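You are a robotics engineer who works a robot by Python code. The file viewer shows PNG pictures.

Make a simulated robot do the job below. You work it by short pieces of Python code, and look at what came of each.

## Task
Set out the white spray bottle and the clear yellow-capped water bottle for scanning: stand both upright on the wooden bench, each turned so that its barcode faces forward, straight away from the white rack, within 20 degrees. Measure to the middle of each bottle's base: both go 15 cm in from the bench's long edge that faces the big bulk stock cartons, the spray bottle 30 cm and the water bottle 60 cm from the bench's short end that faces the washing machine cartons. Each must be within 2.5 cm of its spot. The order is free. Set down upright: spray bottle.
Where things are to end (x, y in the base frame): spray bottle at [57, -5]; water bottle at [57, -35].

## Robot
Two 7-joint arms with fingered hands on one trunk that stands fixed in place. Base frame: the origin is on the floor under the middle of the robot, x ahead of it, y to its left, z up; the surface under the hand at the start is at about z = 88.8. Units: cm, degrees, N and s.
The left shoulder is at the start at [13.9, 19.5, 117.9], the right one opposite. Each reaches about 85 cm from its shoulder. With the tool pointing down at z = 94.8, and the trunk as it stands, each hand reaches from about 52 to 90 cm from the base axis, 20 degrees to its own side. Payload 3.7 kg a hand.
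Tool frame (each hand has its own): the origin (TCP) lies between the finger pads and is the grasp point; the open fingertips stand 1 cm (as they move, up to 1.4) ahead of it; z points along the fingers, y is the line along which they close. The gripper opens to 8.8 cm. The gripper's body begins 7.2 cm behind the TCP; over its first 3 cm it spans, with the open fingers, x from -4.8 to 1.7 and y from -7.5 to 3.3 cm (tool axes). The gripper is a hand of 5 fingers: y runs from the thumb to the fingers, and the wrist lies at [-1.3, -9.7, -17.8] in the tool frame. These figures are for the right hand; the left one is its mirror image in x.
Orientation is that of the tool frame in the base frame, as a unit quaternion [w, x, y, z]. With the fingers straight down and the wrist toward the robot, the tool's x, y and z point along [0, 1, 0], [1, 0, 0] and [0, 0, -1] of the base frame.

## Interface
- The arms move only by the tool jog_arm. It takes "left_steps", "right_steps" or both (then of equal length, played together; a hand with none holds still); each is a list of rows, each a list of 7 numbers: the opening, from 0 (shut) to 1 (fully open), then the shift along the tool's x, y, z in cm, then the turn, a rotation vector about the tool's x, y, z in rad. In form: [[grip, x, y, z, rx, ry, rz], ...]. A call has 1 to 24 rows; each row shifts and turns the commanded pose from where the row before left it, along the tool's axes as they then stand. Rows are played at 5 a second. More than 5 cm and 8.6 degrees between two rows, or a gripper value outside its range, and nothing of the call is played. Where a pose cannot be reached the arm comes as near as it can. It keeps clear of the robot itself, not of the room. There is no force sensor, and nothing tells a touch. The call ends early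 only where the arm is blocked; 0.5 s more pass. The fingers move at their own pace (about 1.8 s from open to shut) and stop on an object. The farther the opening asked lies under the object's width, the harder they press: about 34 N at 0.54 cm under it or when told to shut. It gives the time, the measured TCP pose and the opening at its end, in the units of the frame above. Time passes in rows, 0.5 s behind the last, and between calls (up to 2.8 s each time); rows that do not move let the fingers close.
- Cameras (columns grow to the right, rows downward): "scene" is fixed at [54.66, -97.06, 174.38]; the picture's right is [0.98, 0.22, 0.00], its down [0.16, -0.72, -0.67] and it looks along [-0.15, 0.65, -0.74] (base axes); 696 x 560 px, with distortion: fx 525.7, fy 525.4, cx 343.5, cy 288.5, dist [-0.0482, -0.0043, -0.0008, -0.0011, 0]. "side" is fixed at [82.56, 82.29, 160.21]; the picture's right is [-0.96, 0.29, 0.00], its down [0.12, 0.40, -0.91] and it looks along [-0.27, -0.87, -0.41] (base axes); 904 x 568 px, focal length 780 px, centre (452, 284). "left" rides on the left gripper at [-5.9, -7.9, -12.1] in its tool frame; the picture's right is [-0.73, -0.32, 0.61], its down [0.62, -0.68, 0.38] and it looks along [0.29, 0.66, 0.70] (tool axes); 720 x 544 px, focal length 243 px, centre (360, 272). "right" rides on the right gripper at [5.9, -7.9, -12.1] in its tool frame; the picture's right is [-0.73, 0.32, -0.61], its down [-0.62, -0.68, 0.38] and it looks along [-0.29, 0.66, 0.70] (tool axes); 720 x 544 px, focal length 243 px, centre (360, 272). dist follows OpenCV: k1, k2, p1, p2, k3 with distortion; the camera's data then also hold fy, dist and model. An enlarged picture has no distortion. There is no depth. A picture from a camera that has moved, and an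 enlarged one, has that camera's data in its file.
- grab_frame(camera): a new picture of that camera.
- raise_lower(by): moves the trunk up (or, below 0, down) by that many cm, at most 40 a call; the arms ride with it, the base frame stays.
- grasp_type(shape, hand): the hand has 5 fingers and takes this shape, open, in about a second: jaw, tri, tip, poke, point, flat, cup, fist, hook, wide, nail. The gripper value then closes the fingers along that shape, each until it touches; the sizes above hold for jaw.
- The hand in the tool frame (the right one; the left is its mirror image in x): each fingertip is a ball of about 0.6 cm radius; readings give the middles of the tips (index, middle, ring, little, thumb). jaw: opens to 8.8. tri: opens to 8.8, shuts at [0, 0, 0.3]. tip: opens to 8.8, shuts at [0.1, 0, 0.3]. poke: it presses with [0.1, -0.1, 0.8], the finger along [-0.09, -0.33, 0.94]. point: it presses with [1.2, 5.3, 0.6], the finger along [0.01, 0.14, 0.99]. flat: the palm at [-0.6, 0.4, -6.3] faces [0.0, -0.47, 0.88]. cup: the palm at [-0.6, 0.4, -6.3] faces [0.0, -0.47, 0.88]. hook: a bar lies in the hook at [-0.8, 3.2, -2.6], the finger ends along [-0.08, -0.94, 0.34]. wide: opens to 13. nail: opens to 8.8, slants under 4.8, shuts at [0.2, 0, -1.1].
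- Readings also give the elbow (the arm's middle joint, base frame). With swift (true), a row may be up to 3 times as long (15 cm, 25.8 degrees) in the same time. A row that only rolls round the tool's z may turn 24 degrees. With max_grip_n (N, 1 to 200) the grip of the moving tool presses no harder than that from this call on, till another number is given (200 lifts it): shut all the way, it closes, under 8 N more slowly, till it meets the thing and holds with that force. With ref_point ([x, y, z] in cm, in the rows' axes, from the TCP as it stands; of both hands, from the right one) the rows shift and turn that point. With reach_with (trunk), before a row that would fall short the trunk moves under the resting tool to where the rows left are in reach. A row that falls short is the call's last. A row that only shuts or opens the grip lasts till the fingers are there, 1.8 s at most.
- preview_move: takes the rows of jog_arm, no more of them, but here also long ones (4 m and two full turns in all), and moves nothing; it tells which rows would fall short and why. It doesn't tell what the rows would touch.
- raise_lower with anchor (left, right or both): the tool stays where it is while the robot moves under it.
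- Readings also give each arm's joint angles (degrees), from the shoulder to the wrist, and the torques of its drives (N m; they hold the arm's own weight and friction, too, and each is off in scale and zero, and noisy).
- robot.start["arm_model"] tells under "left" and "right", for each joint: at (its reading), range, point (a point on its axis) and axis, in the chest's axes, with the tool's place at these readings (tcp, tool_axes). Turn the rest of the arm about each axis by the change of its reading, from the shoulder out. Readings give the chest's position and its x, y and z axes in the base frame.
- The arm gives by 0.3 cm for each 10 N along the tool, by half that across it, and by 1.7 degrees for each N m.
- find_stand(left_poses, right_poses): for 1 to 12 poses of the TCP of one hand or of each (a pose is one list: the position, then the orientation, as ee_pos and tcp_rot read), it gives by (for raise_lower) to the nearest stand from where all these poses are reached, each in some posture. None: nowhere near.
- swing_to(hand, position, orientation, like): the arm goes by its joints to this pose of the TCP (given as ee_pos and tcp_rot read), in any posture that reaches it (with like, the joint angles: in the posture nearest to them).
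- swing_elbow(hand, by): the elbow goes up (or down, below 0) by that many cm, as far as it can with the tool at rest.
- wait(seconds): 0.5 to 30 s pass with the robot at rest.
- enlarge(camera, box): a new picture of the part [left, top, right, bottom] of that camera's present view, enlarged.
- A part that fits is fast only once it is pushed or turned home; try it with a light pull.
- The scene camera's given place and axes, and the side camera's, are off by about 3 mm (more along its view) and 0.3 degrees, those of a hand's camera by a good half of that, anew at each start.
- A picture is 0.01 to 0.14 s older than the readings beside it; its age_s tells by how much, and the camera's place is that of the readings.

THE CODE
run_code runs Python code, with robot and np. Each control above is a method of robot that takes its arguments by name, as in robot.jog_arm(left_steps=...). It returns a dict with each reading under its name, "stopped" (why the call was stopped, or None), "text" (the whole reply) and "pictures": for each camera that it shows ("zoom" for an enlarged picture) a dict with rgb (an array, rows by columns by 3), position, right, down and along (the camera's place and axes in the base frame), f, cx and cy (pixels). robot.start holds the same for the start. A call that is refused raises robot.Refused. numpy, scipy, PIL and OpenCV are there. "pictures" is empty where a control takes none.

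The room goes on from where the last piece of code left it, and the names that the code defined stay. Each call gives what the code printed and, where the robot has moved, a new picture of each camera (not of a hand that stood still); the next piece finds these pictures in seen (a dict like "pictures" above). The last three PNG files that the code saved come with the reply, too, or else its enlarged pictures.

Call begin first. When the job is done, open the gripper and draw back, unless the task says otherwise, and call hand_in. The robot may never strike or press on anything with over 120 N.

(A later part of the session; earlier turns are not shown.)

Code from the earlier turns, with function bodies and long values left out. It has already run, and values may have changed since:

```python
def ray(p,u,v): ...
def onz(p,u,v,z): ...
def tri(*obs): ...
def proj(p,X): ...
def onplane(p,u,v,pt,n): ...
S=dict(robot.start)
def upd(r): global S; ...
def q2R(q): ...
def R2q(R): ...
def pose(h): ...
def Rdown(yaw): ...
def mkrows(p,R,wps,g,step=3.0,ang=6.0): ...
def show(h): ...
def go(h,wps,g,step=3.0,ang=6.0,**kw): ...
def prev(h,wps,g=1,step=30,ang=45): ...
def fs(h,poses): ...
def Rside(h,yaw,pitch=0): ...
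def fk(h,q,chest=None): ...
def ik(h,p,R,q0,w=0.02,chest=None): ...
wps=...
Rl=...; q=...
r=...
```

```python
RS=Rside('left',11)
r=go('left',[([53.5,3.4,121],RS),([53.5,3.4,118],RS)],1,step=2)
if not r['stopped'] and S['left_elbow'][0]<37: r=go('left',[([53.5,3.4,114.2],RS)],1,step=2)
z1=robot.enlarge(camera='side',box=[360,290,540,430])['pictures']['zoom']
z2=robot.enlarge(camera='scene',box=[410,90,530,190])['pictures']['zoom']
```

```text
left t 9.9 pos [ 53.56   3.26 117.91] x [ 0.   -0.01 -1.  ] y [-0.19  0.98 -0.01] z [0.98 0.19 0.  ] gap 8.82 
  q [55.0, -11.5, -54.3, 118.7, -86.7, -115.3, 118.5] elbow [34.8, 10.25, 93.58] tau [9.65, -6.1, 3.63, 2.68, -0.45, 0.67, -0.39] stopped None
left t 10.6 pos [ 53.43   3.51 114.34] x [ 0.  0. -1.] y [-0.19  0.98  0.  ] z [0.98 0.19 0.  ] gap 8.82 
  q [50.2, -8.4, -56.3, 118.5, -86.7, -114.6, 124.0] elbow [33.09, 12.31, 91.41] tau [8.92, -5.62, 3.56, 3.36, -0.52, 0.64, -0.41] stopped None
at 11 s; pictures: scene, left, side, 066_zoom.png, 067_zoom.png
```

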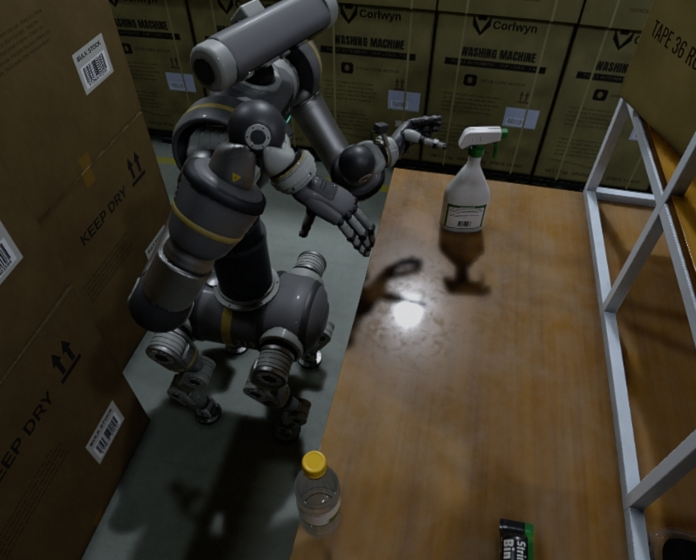

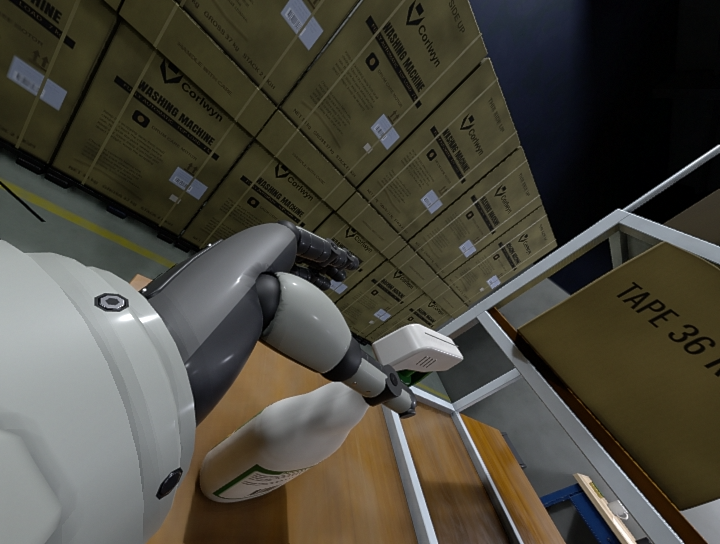

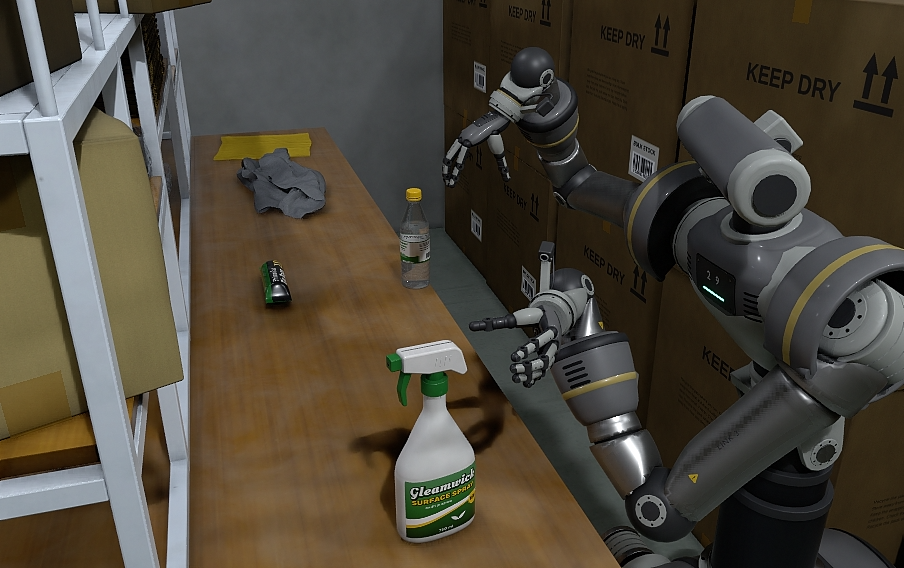

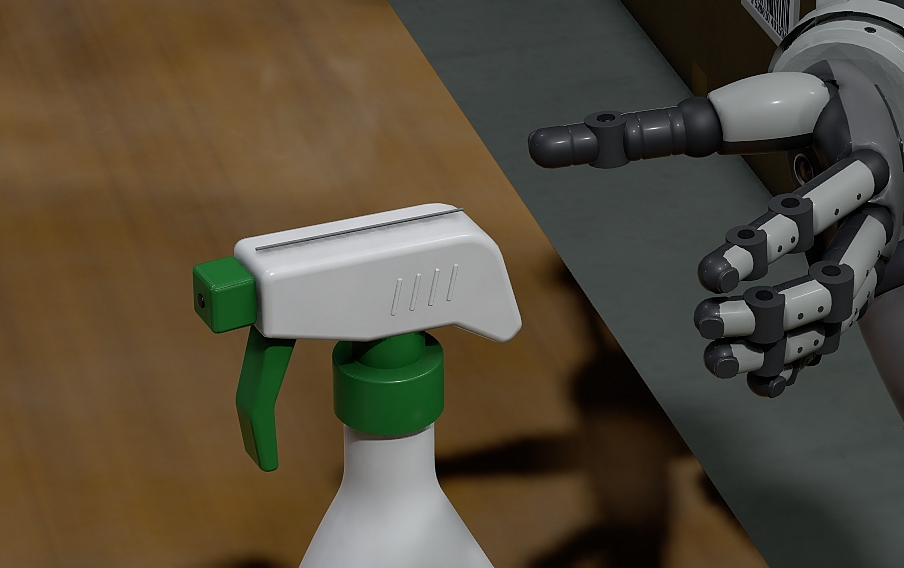

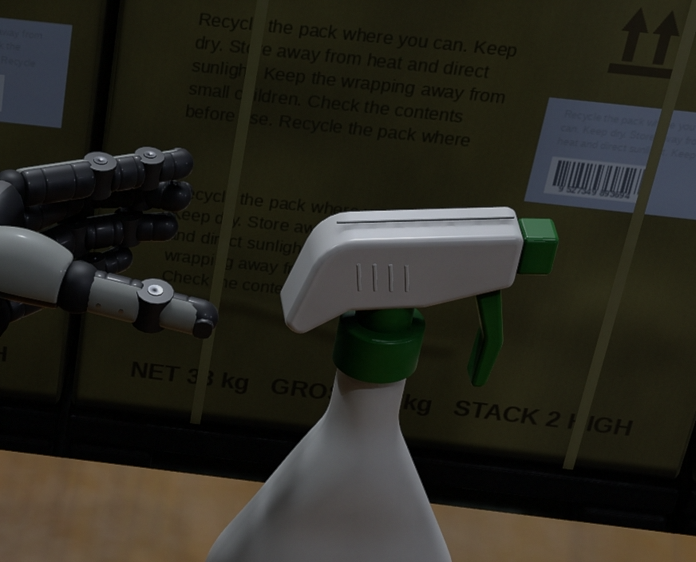

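```python
def tips(h):
    p,R=pose(h); return p+R.apply(np.array(S[h+'_fingertips']))
T=tips('left')
for t in T: print(t,proj(z1,t),proj(z2,t))
print('thumb',tri((z1,548,147),(z2,201,316)),'index',tri((z1,717,272),(z2,178,163)))
print('seam',tri((z1,257,249),(z2,513,217)),tri((z1,462,209),(z2,336,223)))
nrm=np.array([-np.sin(np.radians(11)),np.cos(np.radians(11)),0]); ax=np.array([np.cos(np.radians(11)),np.sin(np.radians(11)),0])
C=np.array([61.1,4.85,0])
for nm,(u,v) in dict(top=(400,255),bot=(400,333),g1=(398,280),g2=(393,315),tail=(512,338),fr_bot=(270,335),fr_top=(268,275)).items():
    X=onplane(z1,u,v,C+1.3*nrm,nrm); print(nm,round((X-C)@ax,2),round(X[2],2))
for nm,(u,v) in dict(top=(385,240),bot=(385,306)).items():
    X=onplane(z2,u,v,C-1.3*nrm,nrm); print(nm,round((X-C)@ax,2),round(X[2],2))
print('collar',tri((z1,388,380),(z2,378,345)))
z3=robot.enlarge(camera='left',box=[350,300,490,410])['pictures']['zoom']
```

```text
[ 52.7    8.37 114.87] [704.05 265.06] [188.3  166.49]
[ 52.8    8.44 113.51] [700.26 307.82] [186.22 197.  ]
[ 52.42   8.41 112.03] [710.32 349.27] [171.55 229.74]
[ 50.96   7.96 110.74] [749.65 371.92] [129.89 259.89]
[ 54.43  -1.39 114.28] [540.19 141.44] [207.31 320.73]
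thumb (array([ 54.22,  -1.07, 114.22]), [0.05, 0.05]) index (array([ 52.33,   8.66, 114.77]), [0.07, 0.07])
seam (array([ 65.12,   5.53, 115.92]), [0.07, 0.07]) (array([ 58.65,   4.28, 115.53]), [0.07, 0.07])
top 0.31 115.41
bot 0.34 112.84
g1 0.38 114.61
g2 0.56 113.5
tail -3.37 111.62
fr_bot 4.44 113.93
fr_top 4.45 115.87
top -0.91 115.61
bot -0.38 112.78
collar (array([ 61.12,   4.65, 110.33]), [0.01, 0.01])
at 11 s; pictures: 069_zoom.png
```

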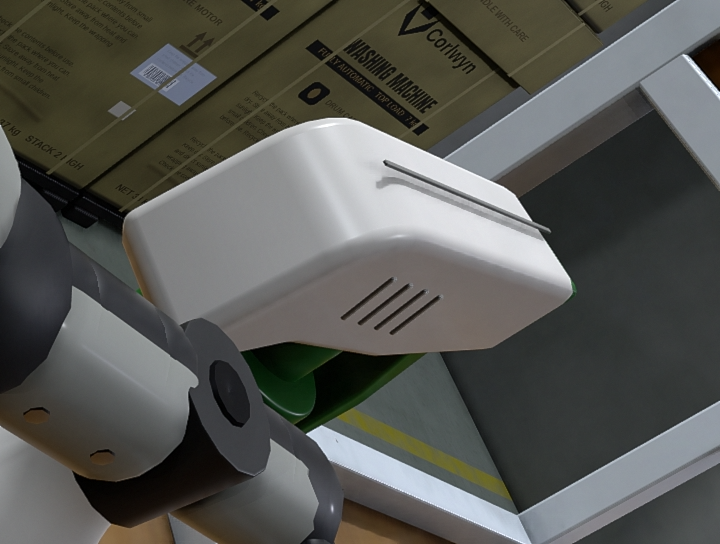

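```python
print('seam back',tri((z1,462,209),(z2,336,223),(z3,386,162)),'front',tri((z1,257,249),(z2,513,217),(z3,550,231)))
r=upd(robot.grasp_type(shape='tri',hand='left')); print(S['left_fingertips'])
r=go('left',[([57.3,3.9,114.25],RS),([61.1,4.65,114.25],RS)],1,step=1.2)
z1=robot.enlarge(camera='side',box=[360,290,540,430])['pictures']['zoom']
z2=robot.enlarge(camera='scene',box=[410,90,530,190])['pictures']['zoom']
```

```text
seam back (array([ 58.67,   4.06, 115.56]), [0.15, 0.15, 0.16]) front (array([ 65.13,   5.21, 115.94]), [0.17, 0.19, 0.19])
[[-0.7, 4.84, 0.18], [0.7, 4.99, 0.35], [2.14, -0.62, -4.26], [2.94, -0.76, -4.69], [0.04, -5.0, 0.04]]
left t 13.6 pos [ 61.05   4.61 114.08] x [-0.01 -0.   -1.  ] y [-0.19  0.98  0.  ] z [ 0.98  0.19 -0.01] gap 8.64 
  q [59.7, -3.2, -52.7, 108.6, -71.2, -115.0, 133.9] elbow [37.31, 15.01, 94.6] tau [11.38, -3.48, 4.62, 3.82, -0.7, 0.79, -0.46] stopped None
at 14 s; pictures: scene, left, side, 072_zoom.png, 073_zoom.png
```

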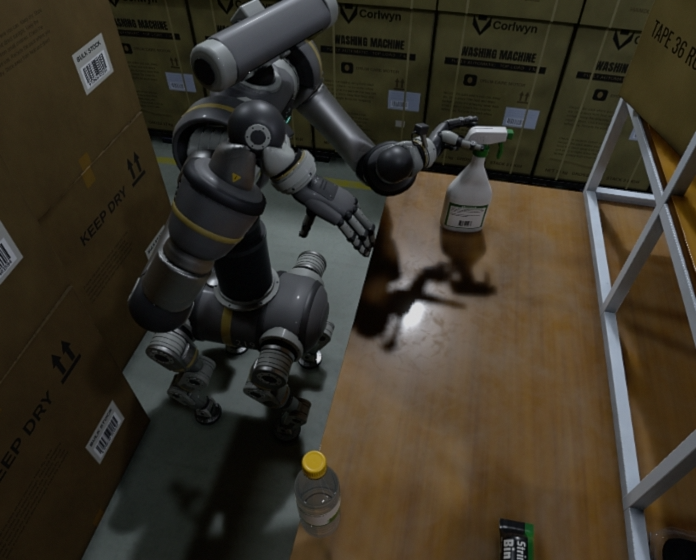

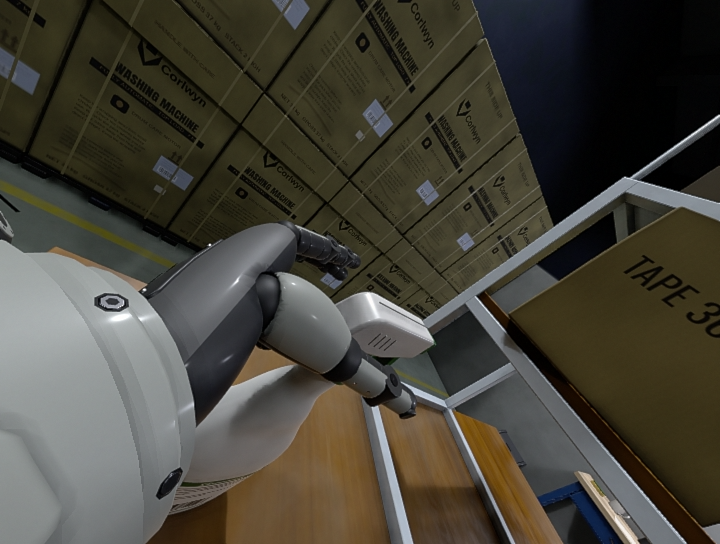

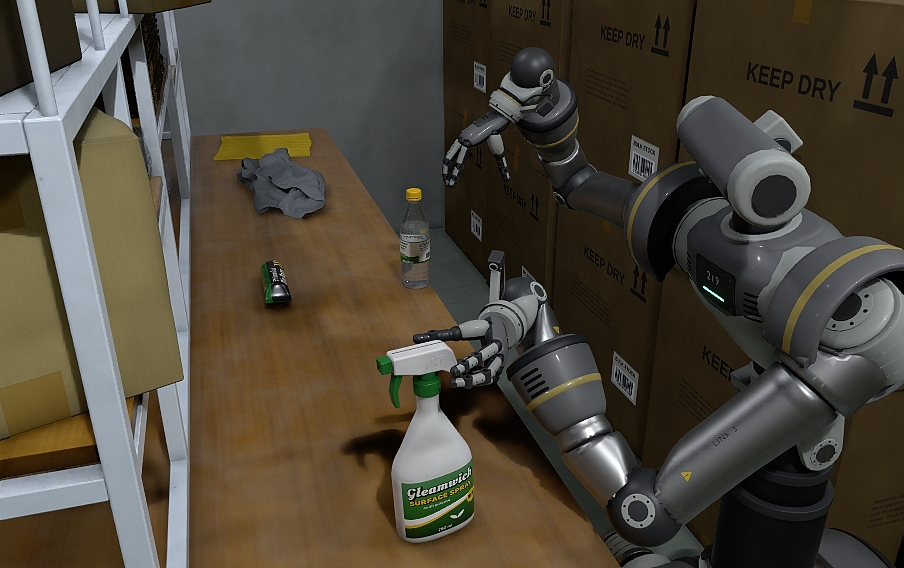

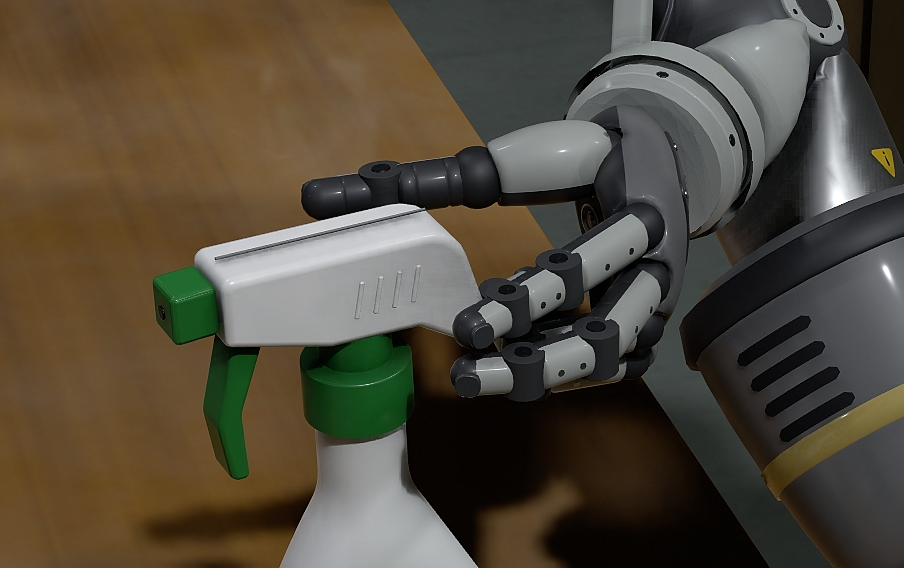

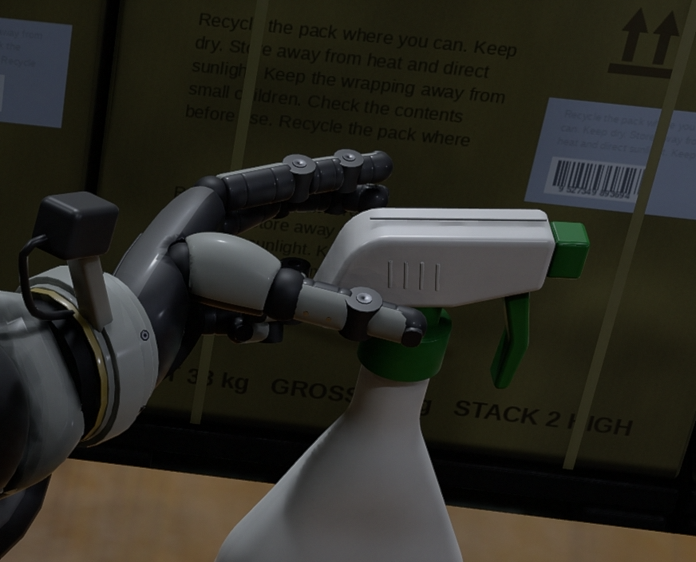

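```python
r=go('left',[([59.3,4.3,114.2],RS)],1,step=0.2)
r=go('left',[([54,3.3,114.25],RS)],1,step=1)
z1=robot.enlarge(camera='side',box=[360,290,540,430])['pictures']['zoom']
z2=robot.enlarge(camera='scene',box=[410,90,530,190])['pictures']['zoom']
```

```text
left t 15.8 pos [ 59.36   4.32 114.26] x [ 0.01  0.   -1.  ] y [-0.2   0.98  0.  ] z [0.98 0.2  0.01] gap 8.64 
  q [58.1, -4.2, -53.7, 110.6, -74.7, -115.7, 131.9] elbow [36.86, 14.45, 93.89] tau [11.43, -5.0, 4.22, 3.55, -0.73, 0.51, -0.36] stopped None
left t 17.5 pos [ 53.99   3.25 114.2 ] x [-0.01  0.   -1.  ] y [-0.18  0.98  0.  ] z [ 0.98  0.18 -0.01] gap 8.64 
  q [51.3, -8.2, -56.2, 117.9, -85.0, -115.3, 124.4] elbow [33.62, 12.39, 91.92] tau [9.28, -5.22, 3.73, 3.94, -0.6, 0.67, -0.45] stopped None
at 17 s; pictures: scene, left, side, 077_zoom.png, 078_zoom.png
```

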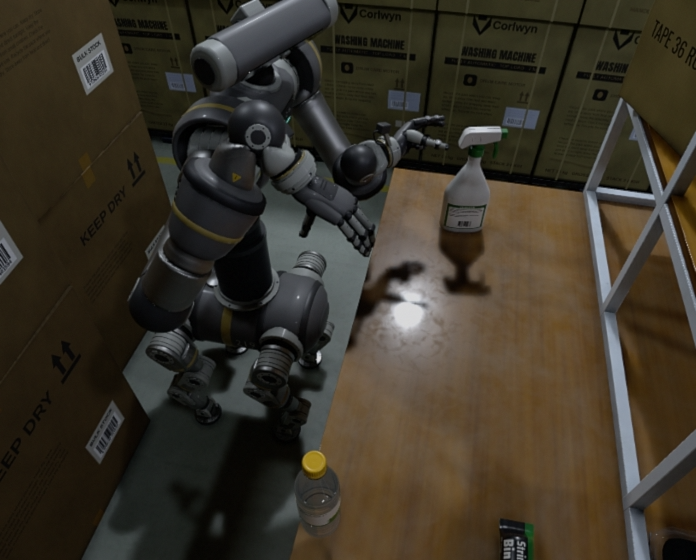

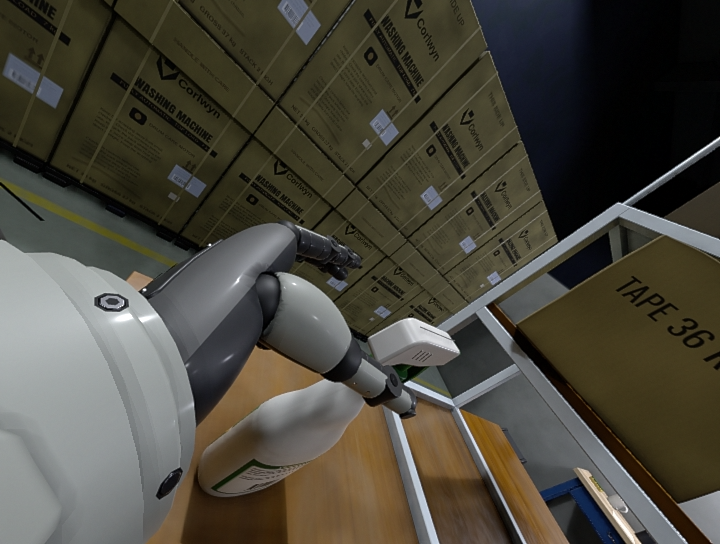

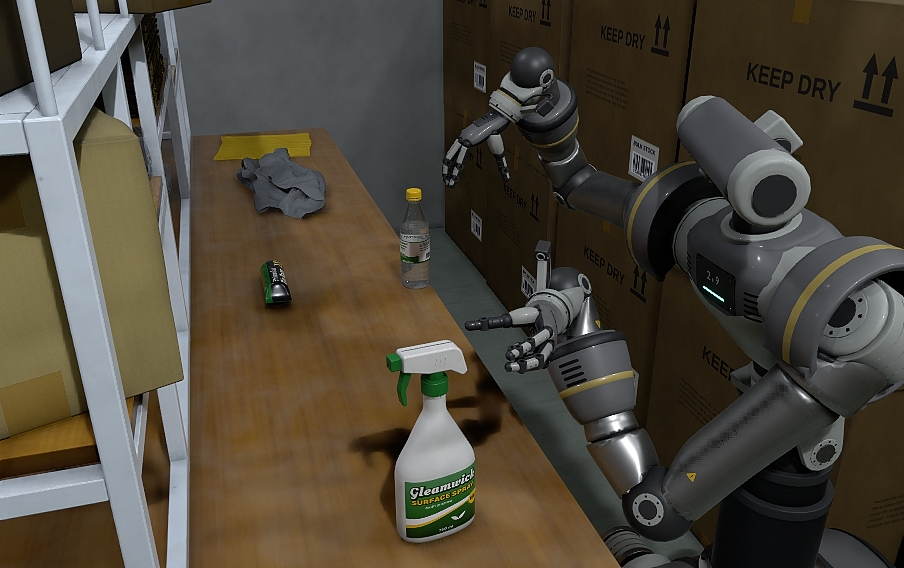

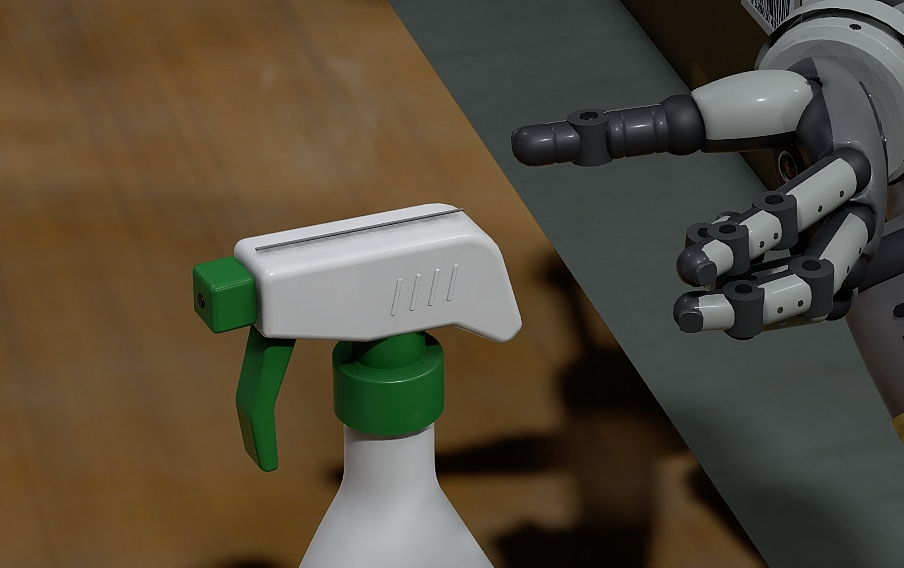

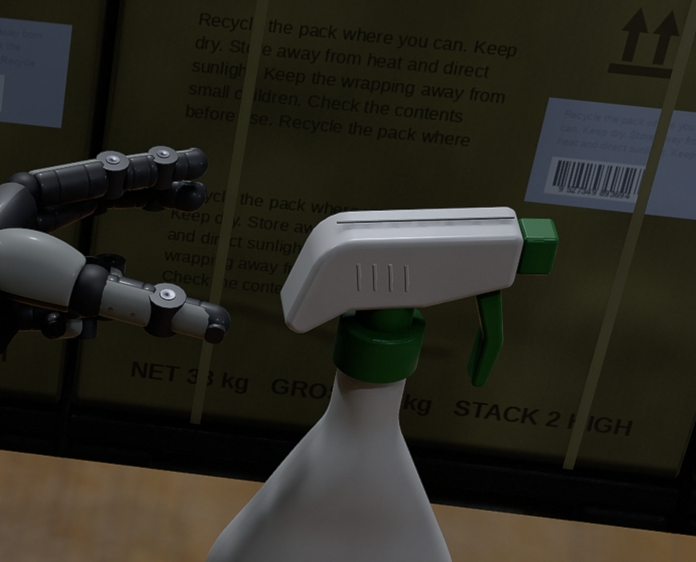

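```python
r=upd(robot.grasp_type(shape='jaw',hand='left')); print(S['left_fingertips'])
r=go('left',[([57.3,3.9,114.3],RS),([61.1,4.6,114.3],RS)],1,step=1.0)
def grip(h,g,n=1,**kw):
    r=upd(robot.jog_arm(**{h+'_steps':[[g,0,0,0,0,0,0]]*n},**kw)); show(h); print('  tips',S[h+'_fingertips']); return r
r=grip('left',0.55,2)
z1=robot.enlarge(camera='side',box=[360,290,540,430])['pictures']['zoom']
z2=robot.enlarge(camera='scene',box=[410,90,530,190])['pictures']['zoom']
z3=robot.enlarge(camera='left',box=[290,240,470,400])['pictures']['zoom']
```

```text
[[-0.45, 4.86, 0.23], [0.82, 4.95, 0.36], [2.36, 4.33, 0.25], [3.73, 4.2, -1.2], [0.04, -5.0, 0.04]]
left t 20.5 pos [ 61.24   4.53 114.41] x [ 0.  0. -1.] y [-0.19  0.98 -0.  ] z [0.98 0.19 0.  ] gap 8.78 
  q [60.0, -3.5, -52.6, 108.1, -71.7, -114.9, 134.0] elbow [37.42, 15.16, 95.0] tau [11.27, -4.54, 4.6, 4.11, -0.68, 0.68, -0.47] stopped None
left t 22.3 pos [ 61.2    4.53 114.39] x [ 0.  0. -1.] y [-0.19  0.98  0.  ] z [0.98 0.19 0.  ] gap 4.72 
  q [59.9, -3.5, -52.6, 108.2, -71.7, -114.9, 133.9] elbow [37.64, 15.2, 94.49] tau [11.38, -4.45, 4.54, 3.53, -0.65, 0.62, -0.39] stopped None
  tips [[-0.49, 3.01, 0.27], [0.92, 2.99, 0.3], [2.36, 2.99, -0.08], [3.54, 3.2, -0.95], [0.08, -2.98, 0.24]]
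at 22 s; pictures: scene, left, side, 083_zoom.png, 084_zoom.png, 085_zoom.png
```

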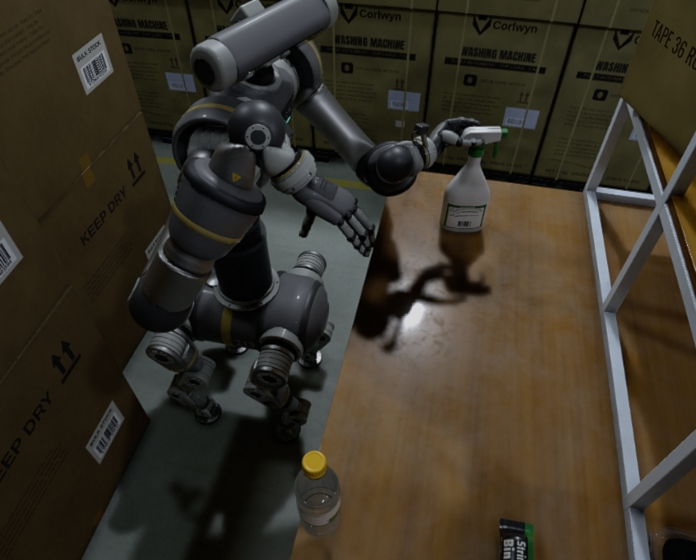

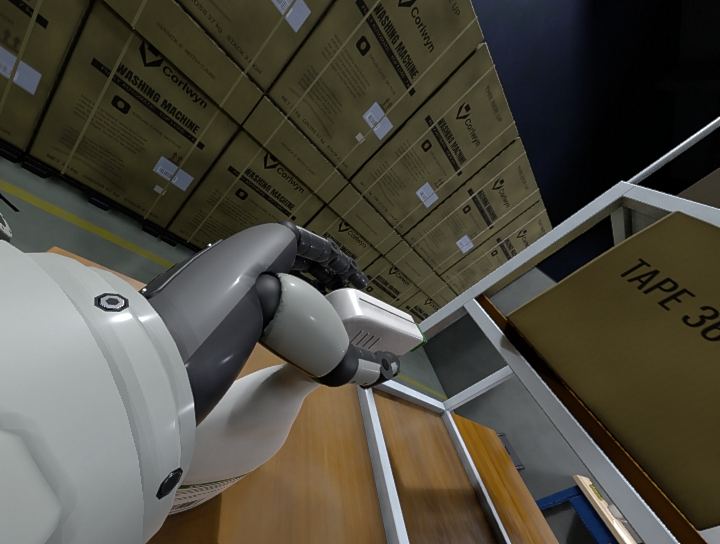

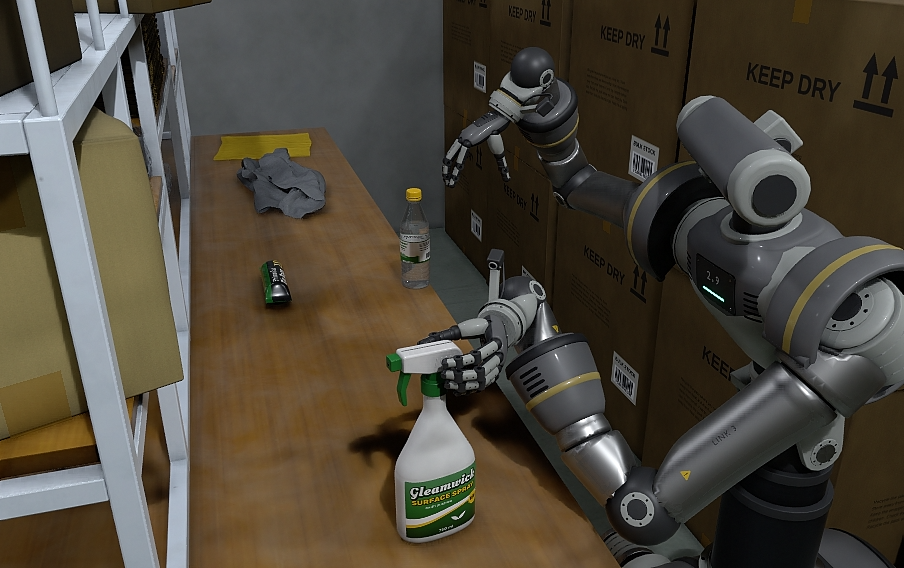

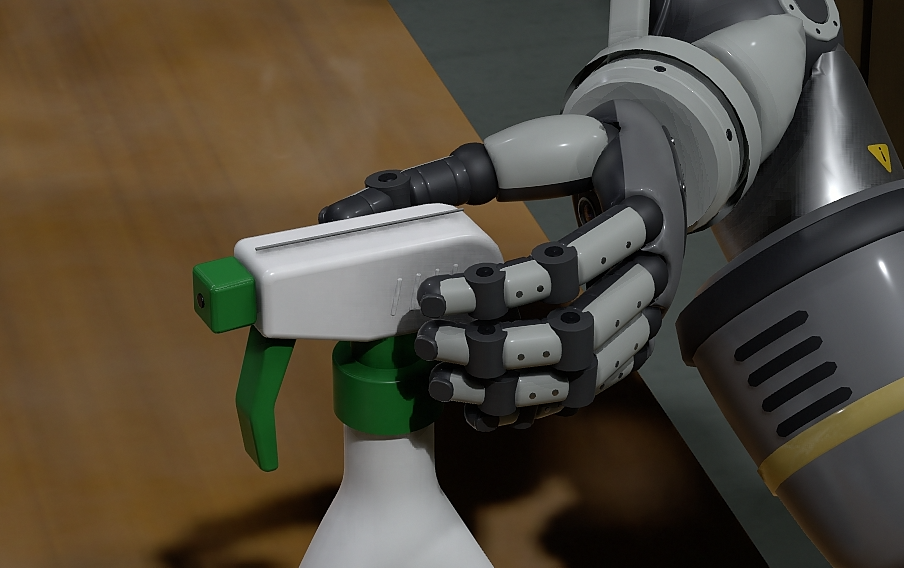

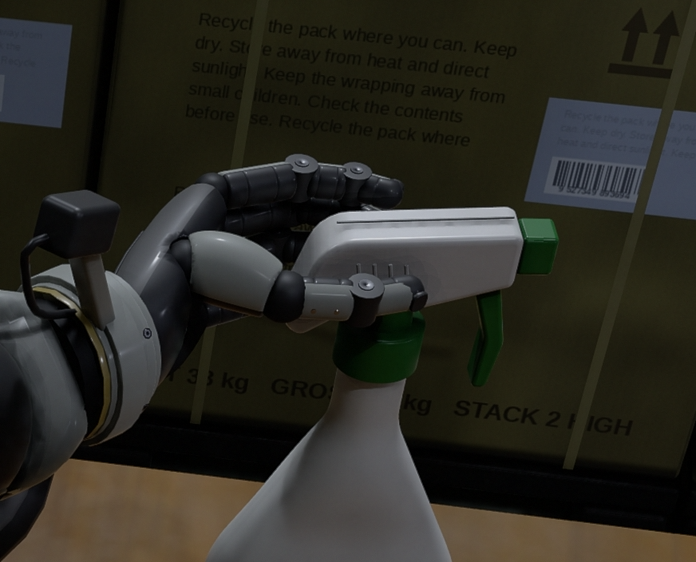

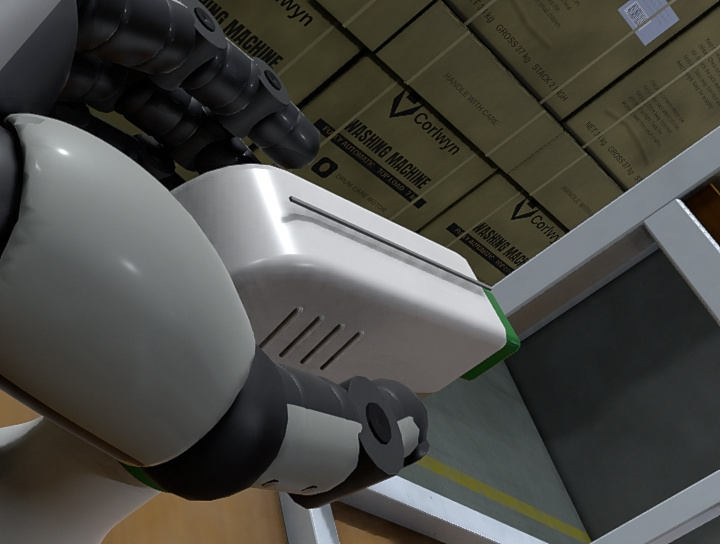

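```python
r=upd(robot.jog_arm(left_steps=[[0.55,0.2,0,0,0,0,0],[0.45,0,0,0,0,0,0],[0.38,0,0,0,0,0,0]]))
r=grip('left',0.0,3)
z1=robot.enlarge(camera='side',box=[360,290,540,430])['pictures']['zoom']
z2=robot.enlarge(camera='scene',box=[410,90,530,190])['pictures']['zoom']
z3=robot.enlarge(camera='left',box=[290,240,470,400])['pictures']['zoom']
```

```text
left t 25.7 pos [ 61.     4.58 114.24] x [ 0.  0. -1.] y [-0.19  0.98  0.  ] z [ 0.98  0.19 -0.  ] gap 1.27 
  q [59.6, -3.4, -52.6, 108.2, -71.8, -114.9, 134.0] elbow [37.29, 15.12, 94.53] tau [11.63, -4.28, 4.32, 4.22, -0.62, 0.87, -0.2] stopped None
  tips [[-0.48, 1.09, 0.29], [0.83, 1.19, 0.35], [2.33, 1.12, 0.03], [3.57, 1.08, -0.95], [-0.12, -1.96, 0.19]]
at 26 s; pictures: scene, left, side, 089_zoom.png, 090_zoom.png, 091_zoom.png
```

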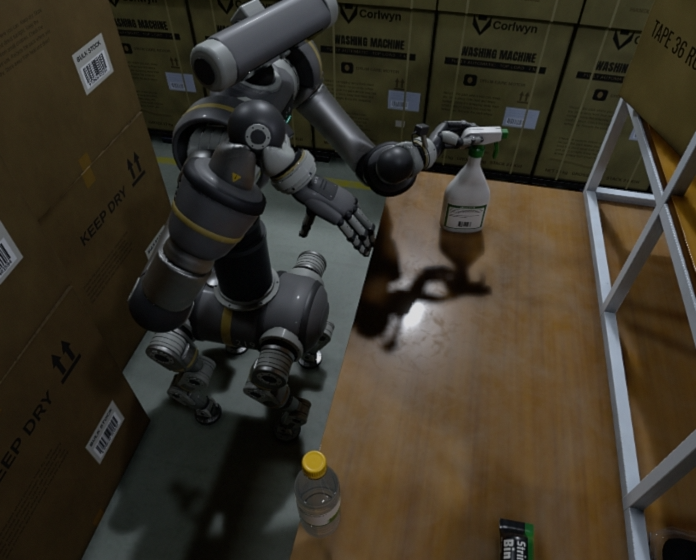

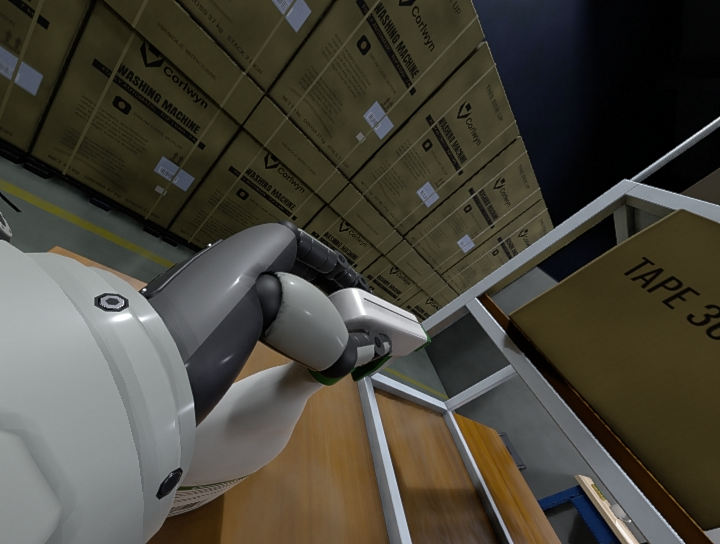

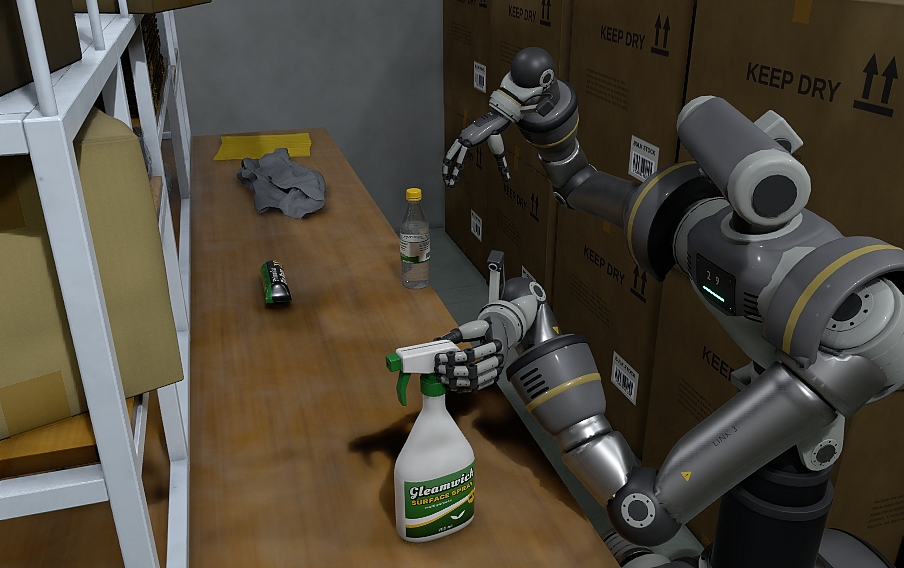

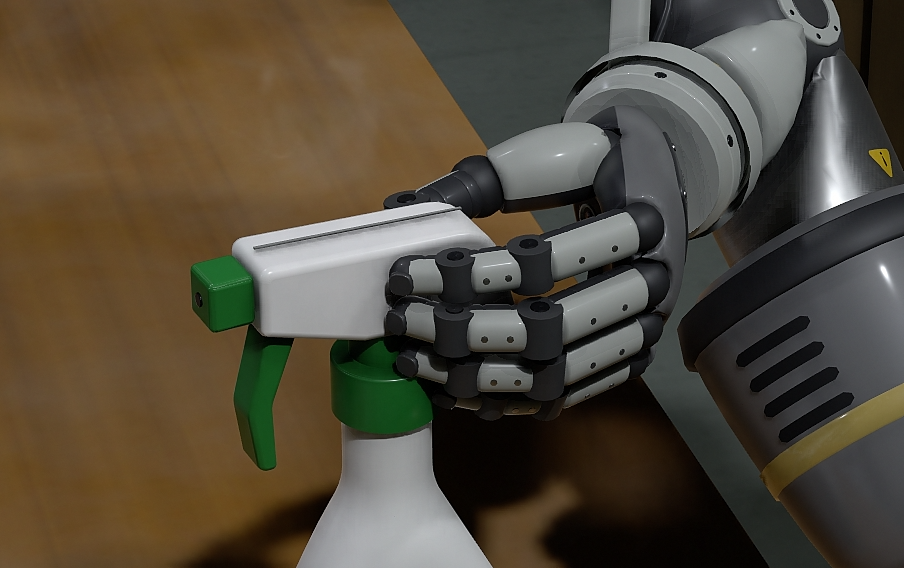

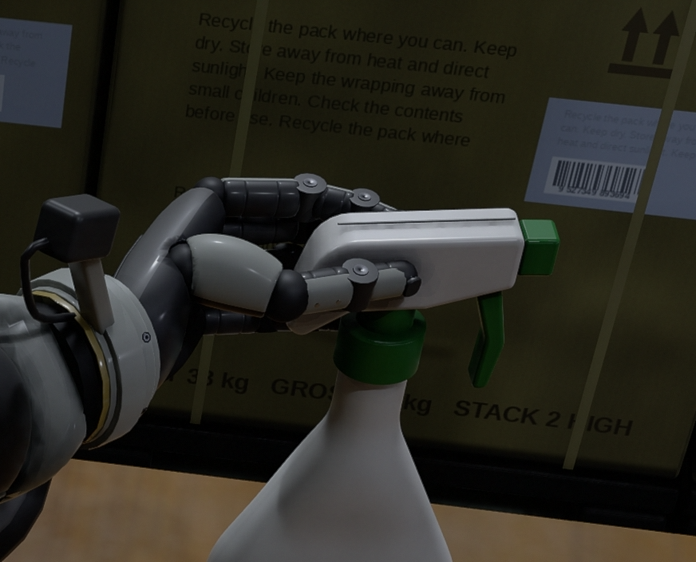

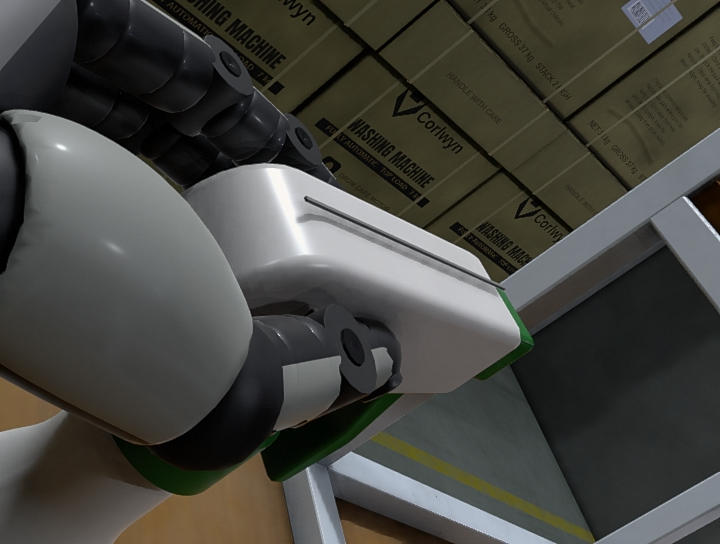

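```python
pg,Rg=pose('left')
zb0=robot.enlarge(camera='side',box=[330,325,550,555])['pictures']['zoom']
r=go('left',[(pg+[0,0,2.2],Rg)],0,step=0.4)
print(S['left_fingertips'])
z1=robot.enlarge(camera='side',box=[330,310,550,555])['pictures']['zoom']
z2=robot.enlarge(camera='scene',box=[400,100,540,250])['pictures']['zoom']
z3=robot.enlarge(camera='left',box=[290,240,470,400])['pictures']['zoom']
```

```text
left t 27.4 pos [ 61.18   4.44 116.27] x [ 0. -0. -1.] y [-0.19  0.98 -0.  ] z [0.98 0.19 0.  ] gap 1.13 
  q [61.8, -4.9, -51.3, 108.5, -71.9, -114.9, 131.1] elbow [38.5, 14.37, 95.88] tau [14.81, -5.6, 5.34, 5.13, -1.71, 1.75, -0.1] stopped None
[[-0.48, 1.09, 0.29], [0.83, 1.09, 0.29], [2.33, 1.12, 0.03], [3.64, 0.92, -0.87], [-0.12, -1.96, 0.19]]
at 27 s; pictures: scene, left, side, 095_zoom.png, 096_zoom.png, 097_zoom.png
```

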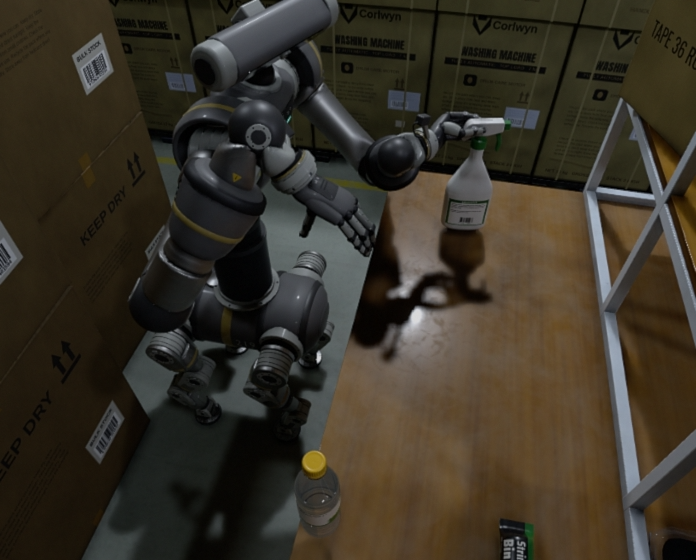

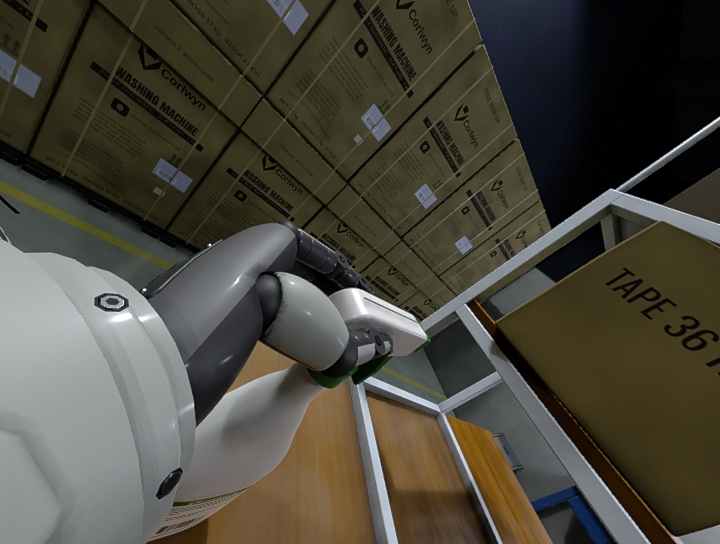

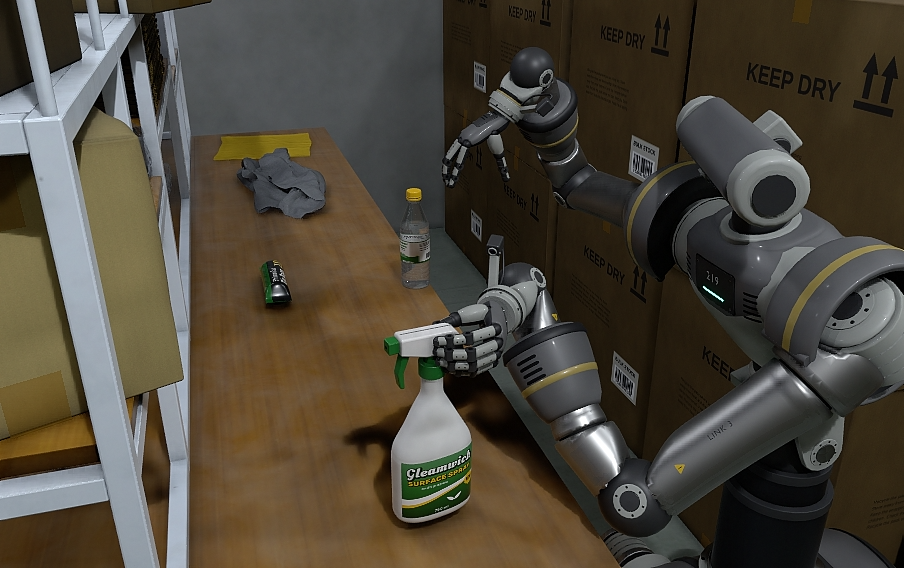

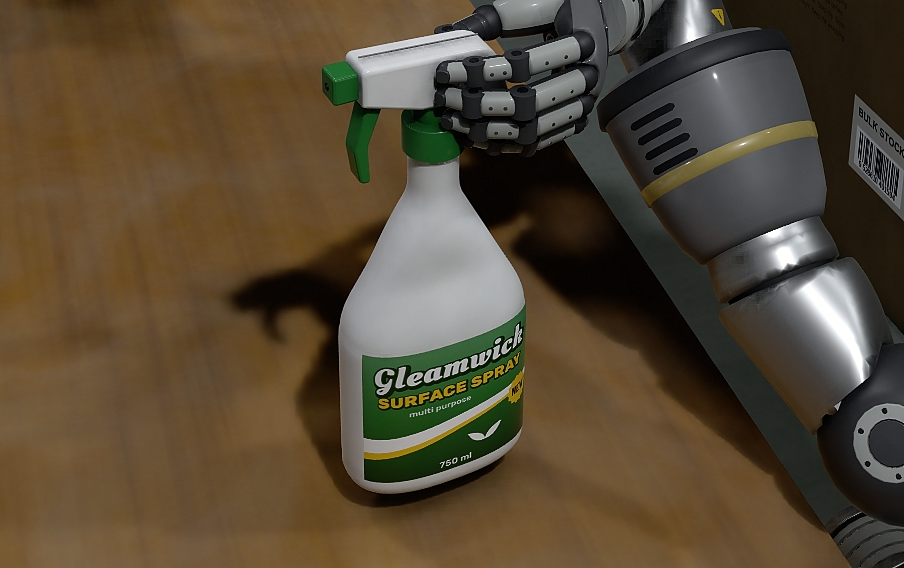

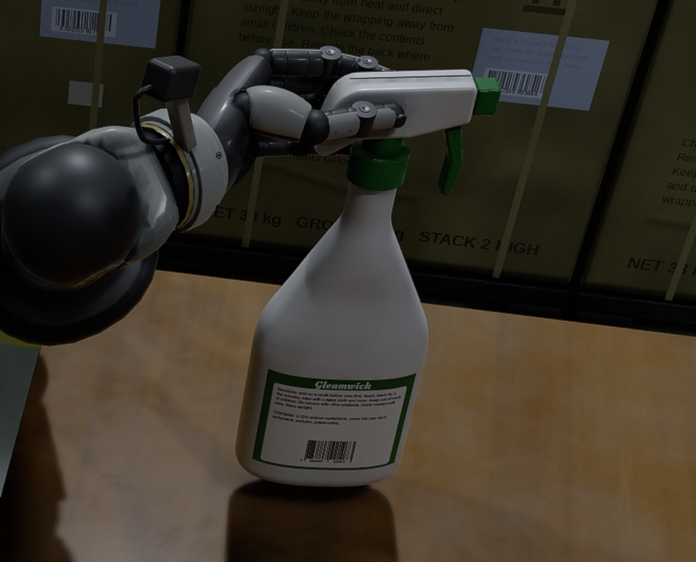

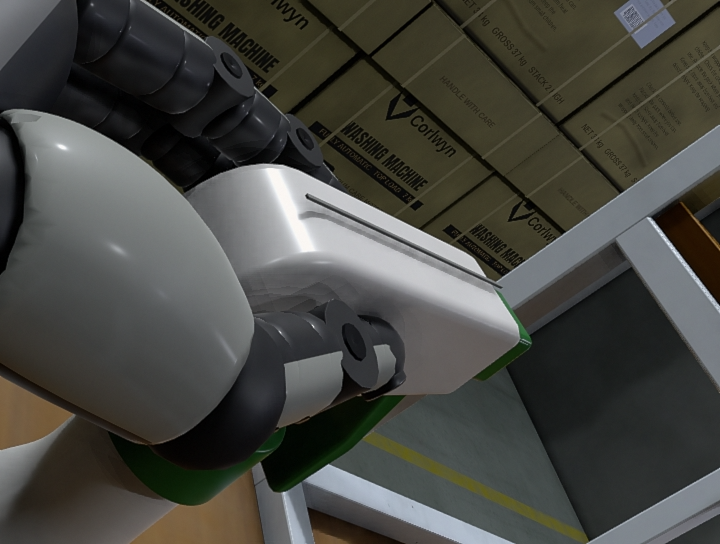

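```python
r=go('left',[([61.2,4.4,117.2],RS),([60.5,-1,117.2],Rside('left',-40)),([57.4,-4.9,117.2],Rside('left',-90))],0,step=0.8,ang=3.0)
r=upd(robot.wait(seconds=1))
print(S['left_fingertips'])
z1=robot.enlarge(camera='side',box=[310,270,530,515])['pictures']['zoom']
z2=robot.enlarge(camera='scene',box=[370,120,530,290])['pictures']['zoom']
z3=robot.enlarge(camera='left',box=[290,240,470,400])['pictures']['zoom']
```

```text
left t 36.4 pos [ 57.38  -4.63 117.22] x [-0.  0. -1.] y [ 1.  0. -0.] z [ 0. -1. -0.] gap 1.06 
  q [66.3, 36.3, -45.1, 126.3, 38.1, -36.2, 117.9] elbow [36.05, 37.7, 100.87] tau [14.76, 0.16, 10.96, 3.96, -0.63, 2.02, -0.11] stopped None
[[-0.48, 1.09, 0.29], [0.99, 1.06, 0.56], [2.25, 1.05, -0.09], [3.54, 0.9, -1.06], [-0.09, -1.92, 0.24]]
at 37 s; pictures: scene, left, side, 102_zoom.png, 103_zoom.png, 104_zoom.png
```

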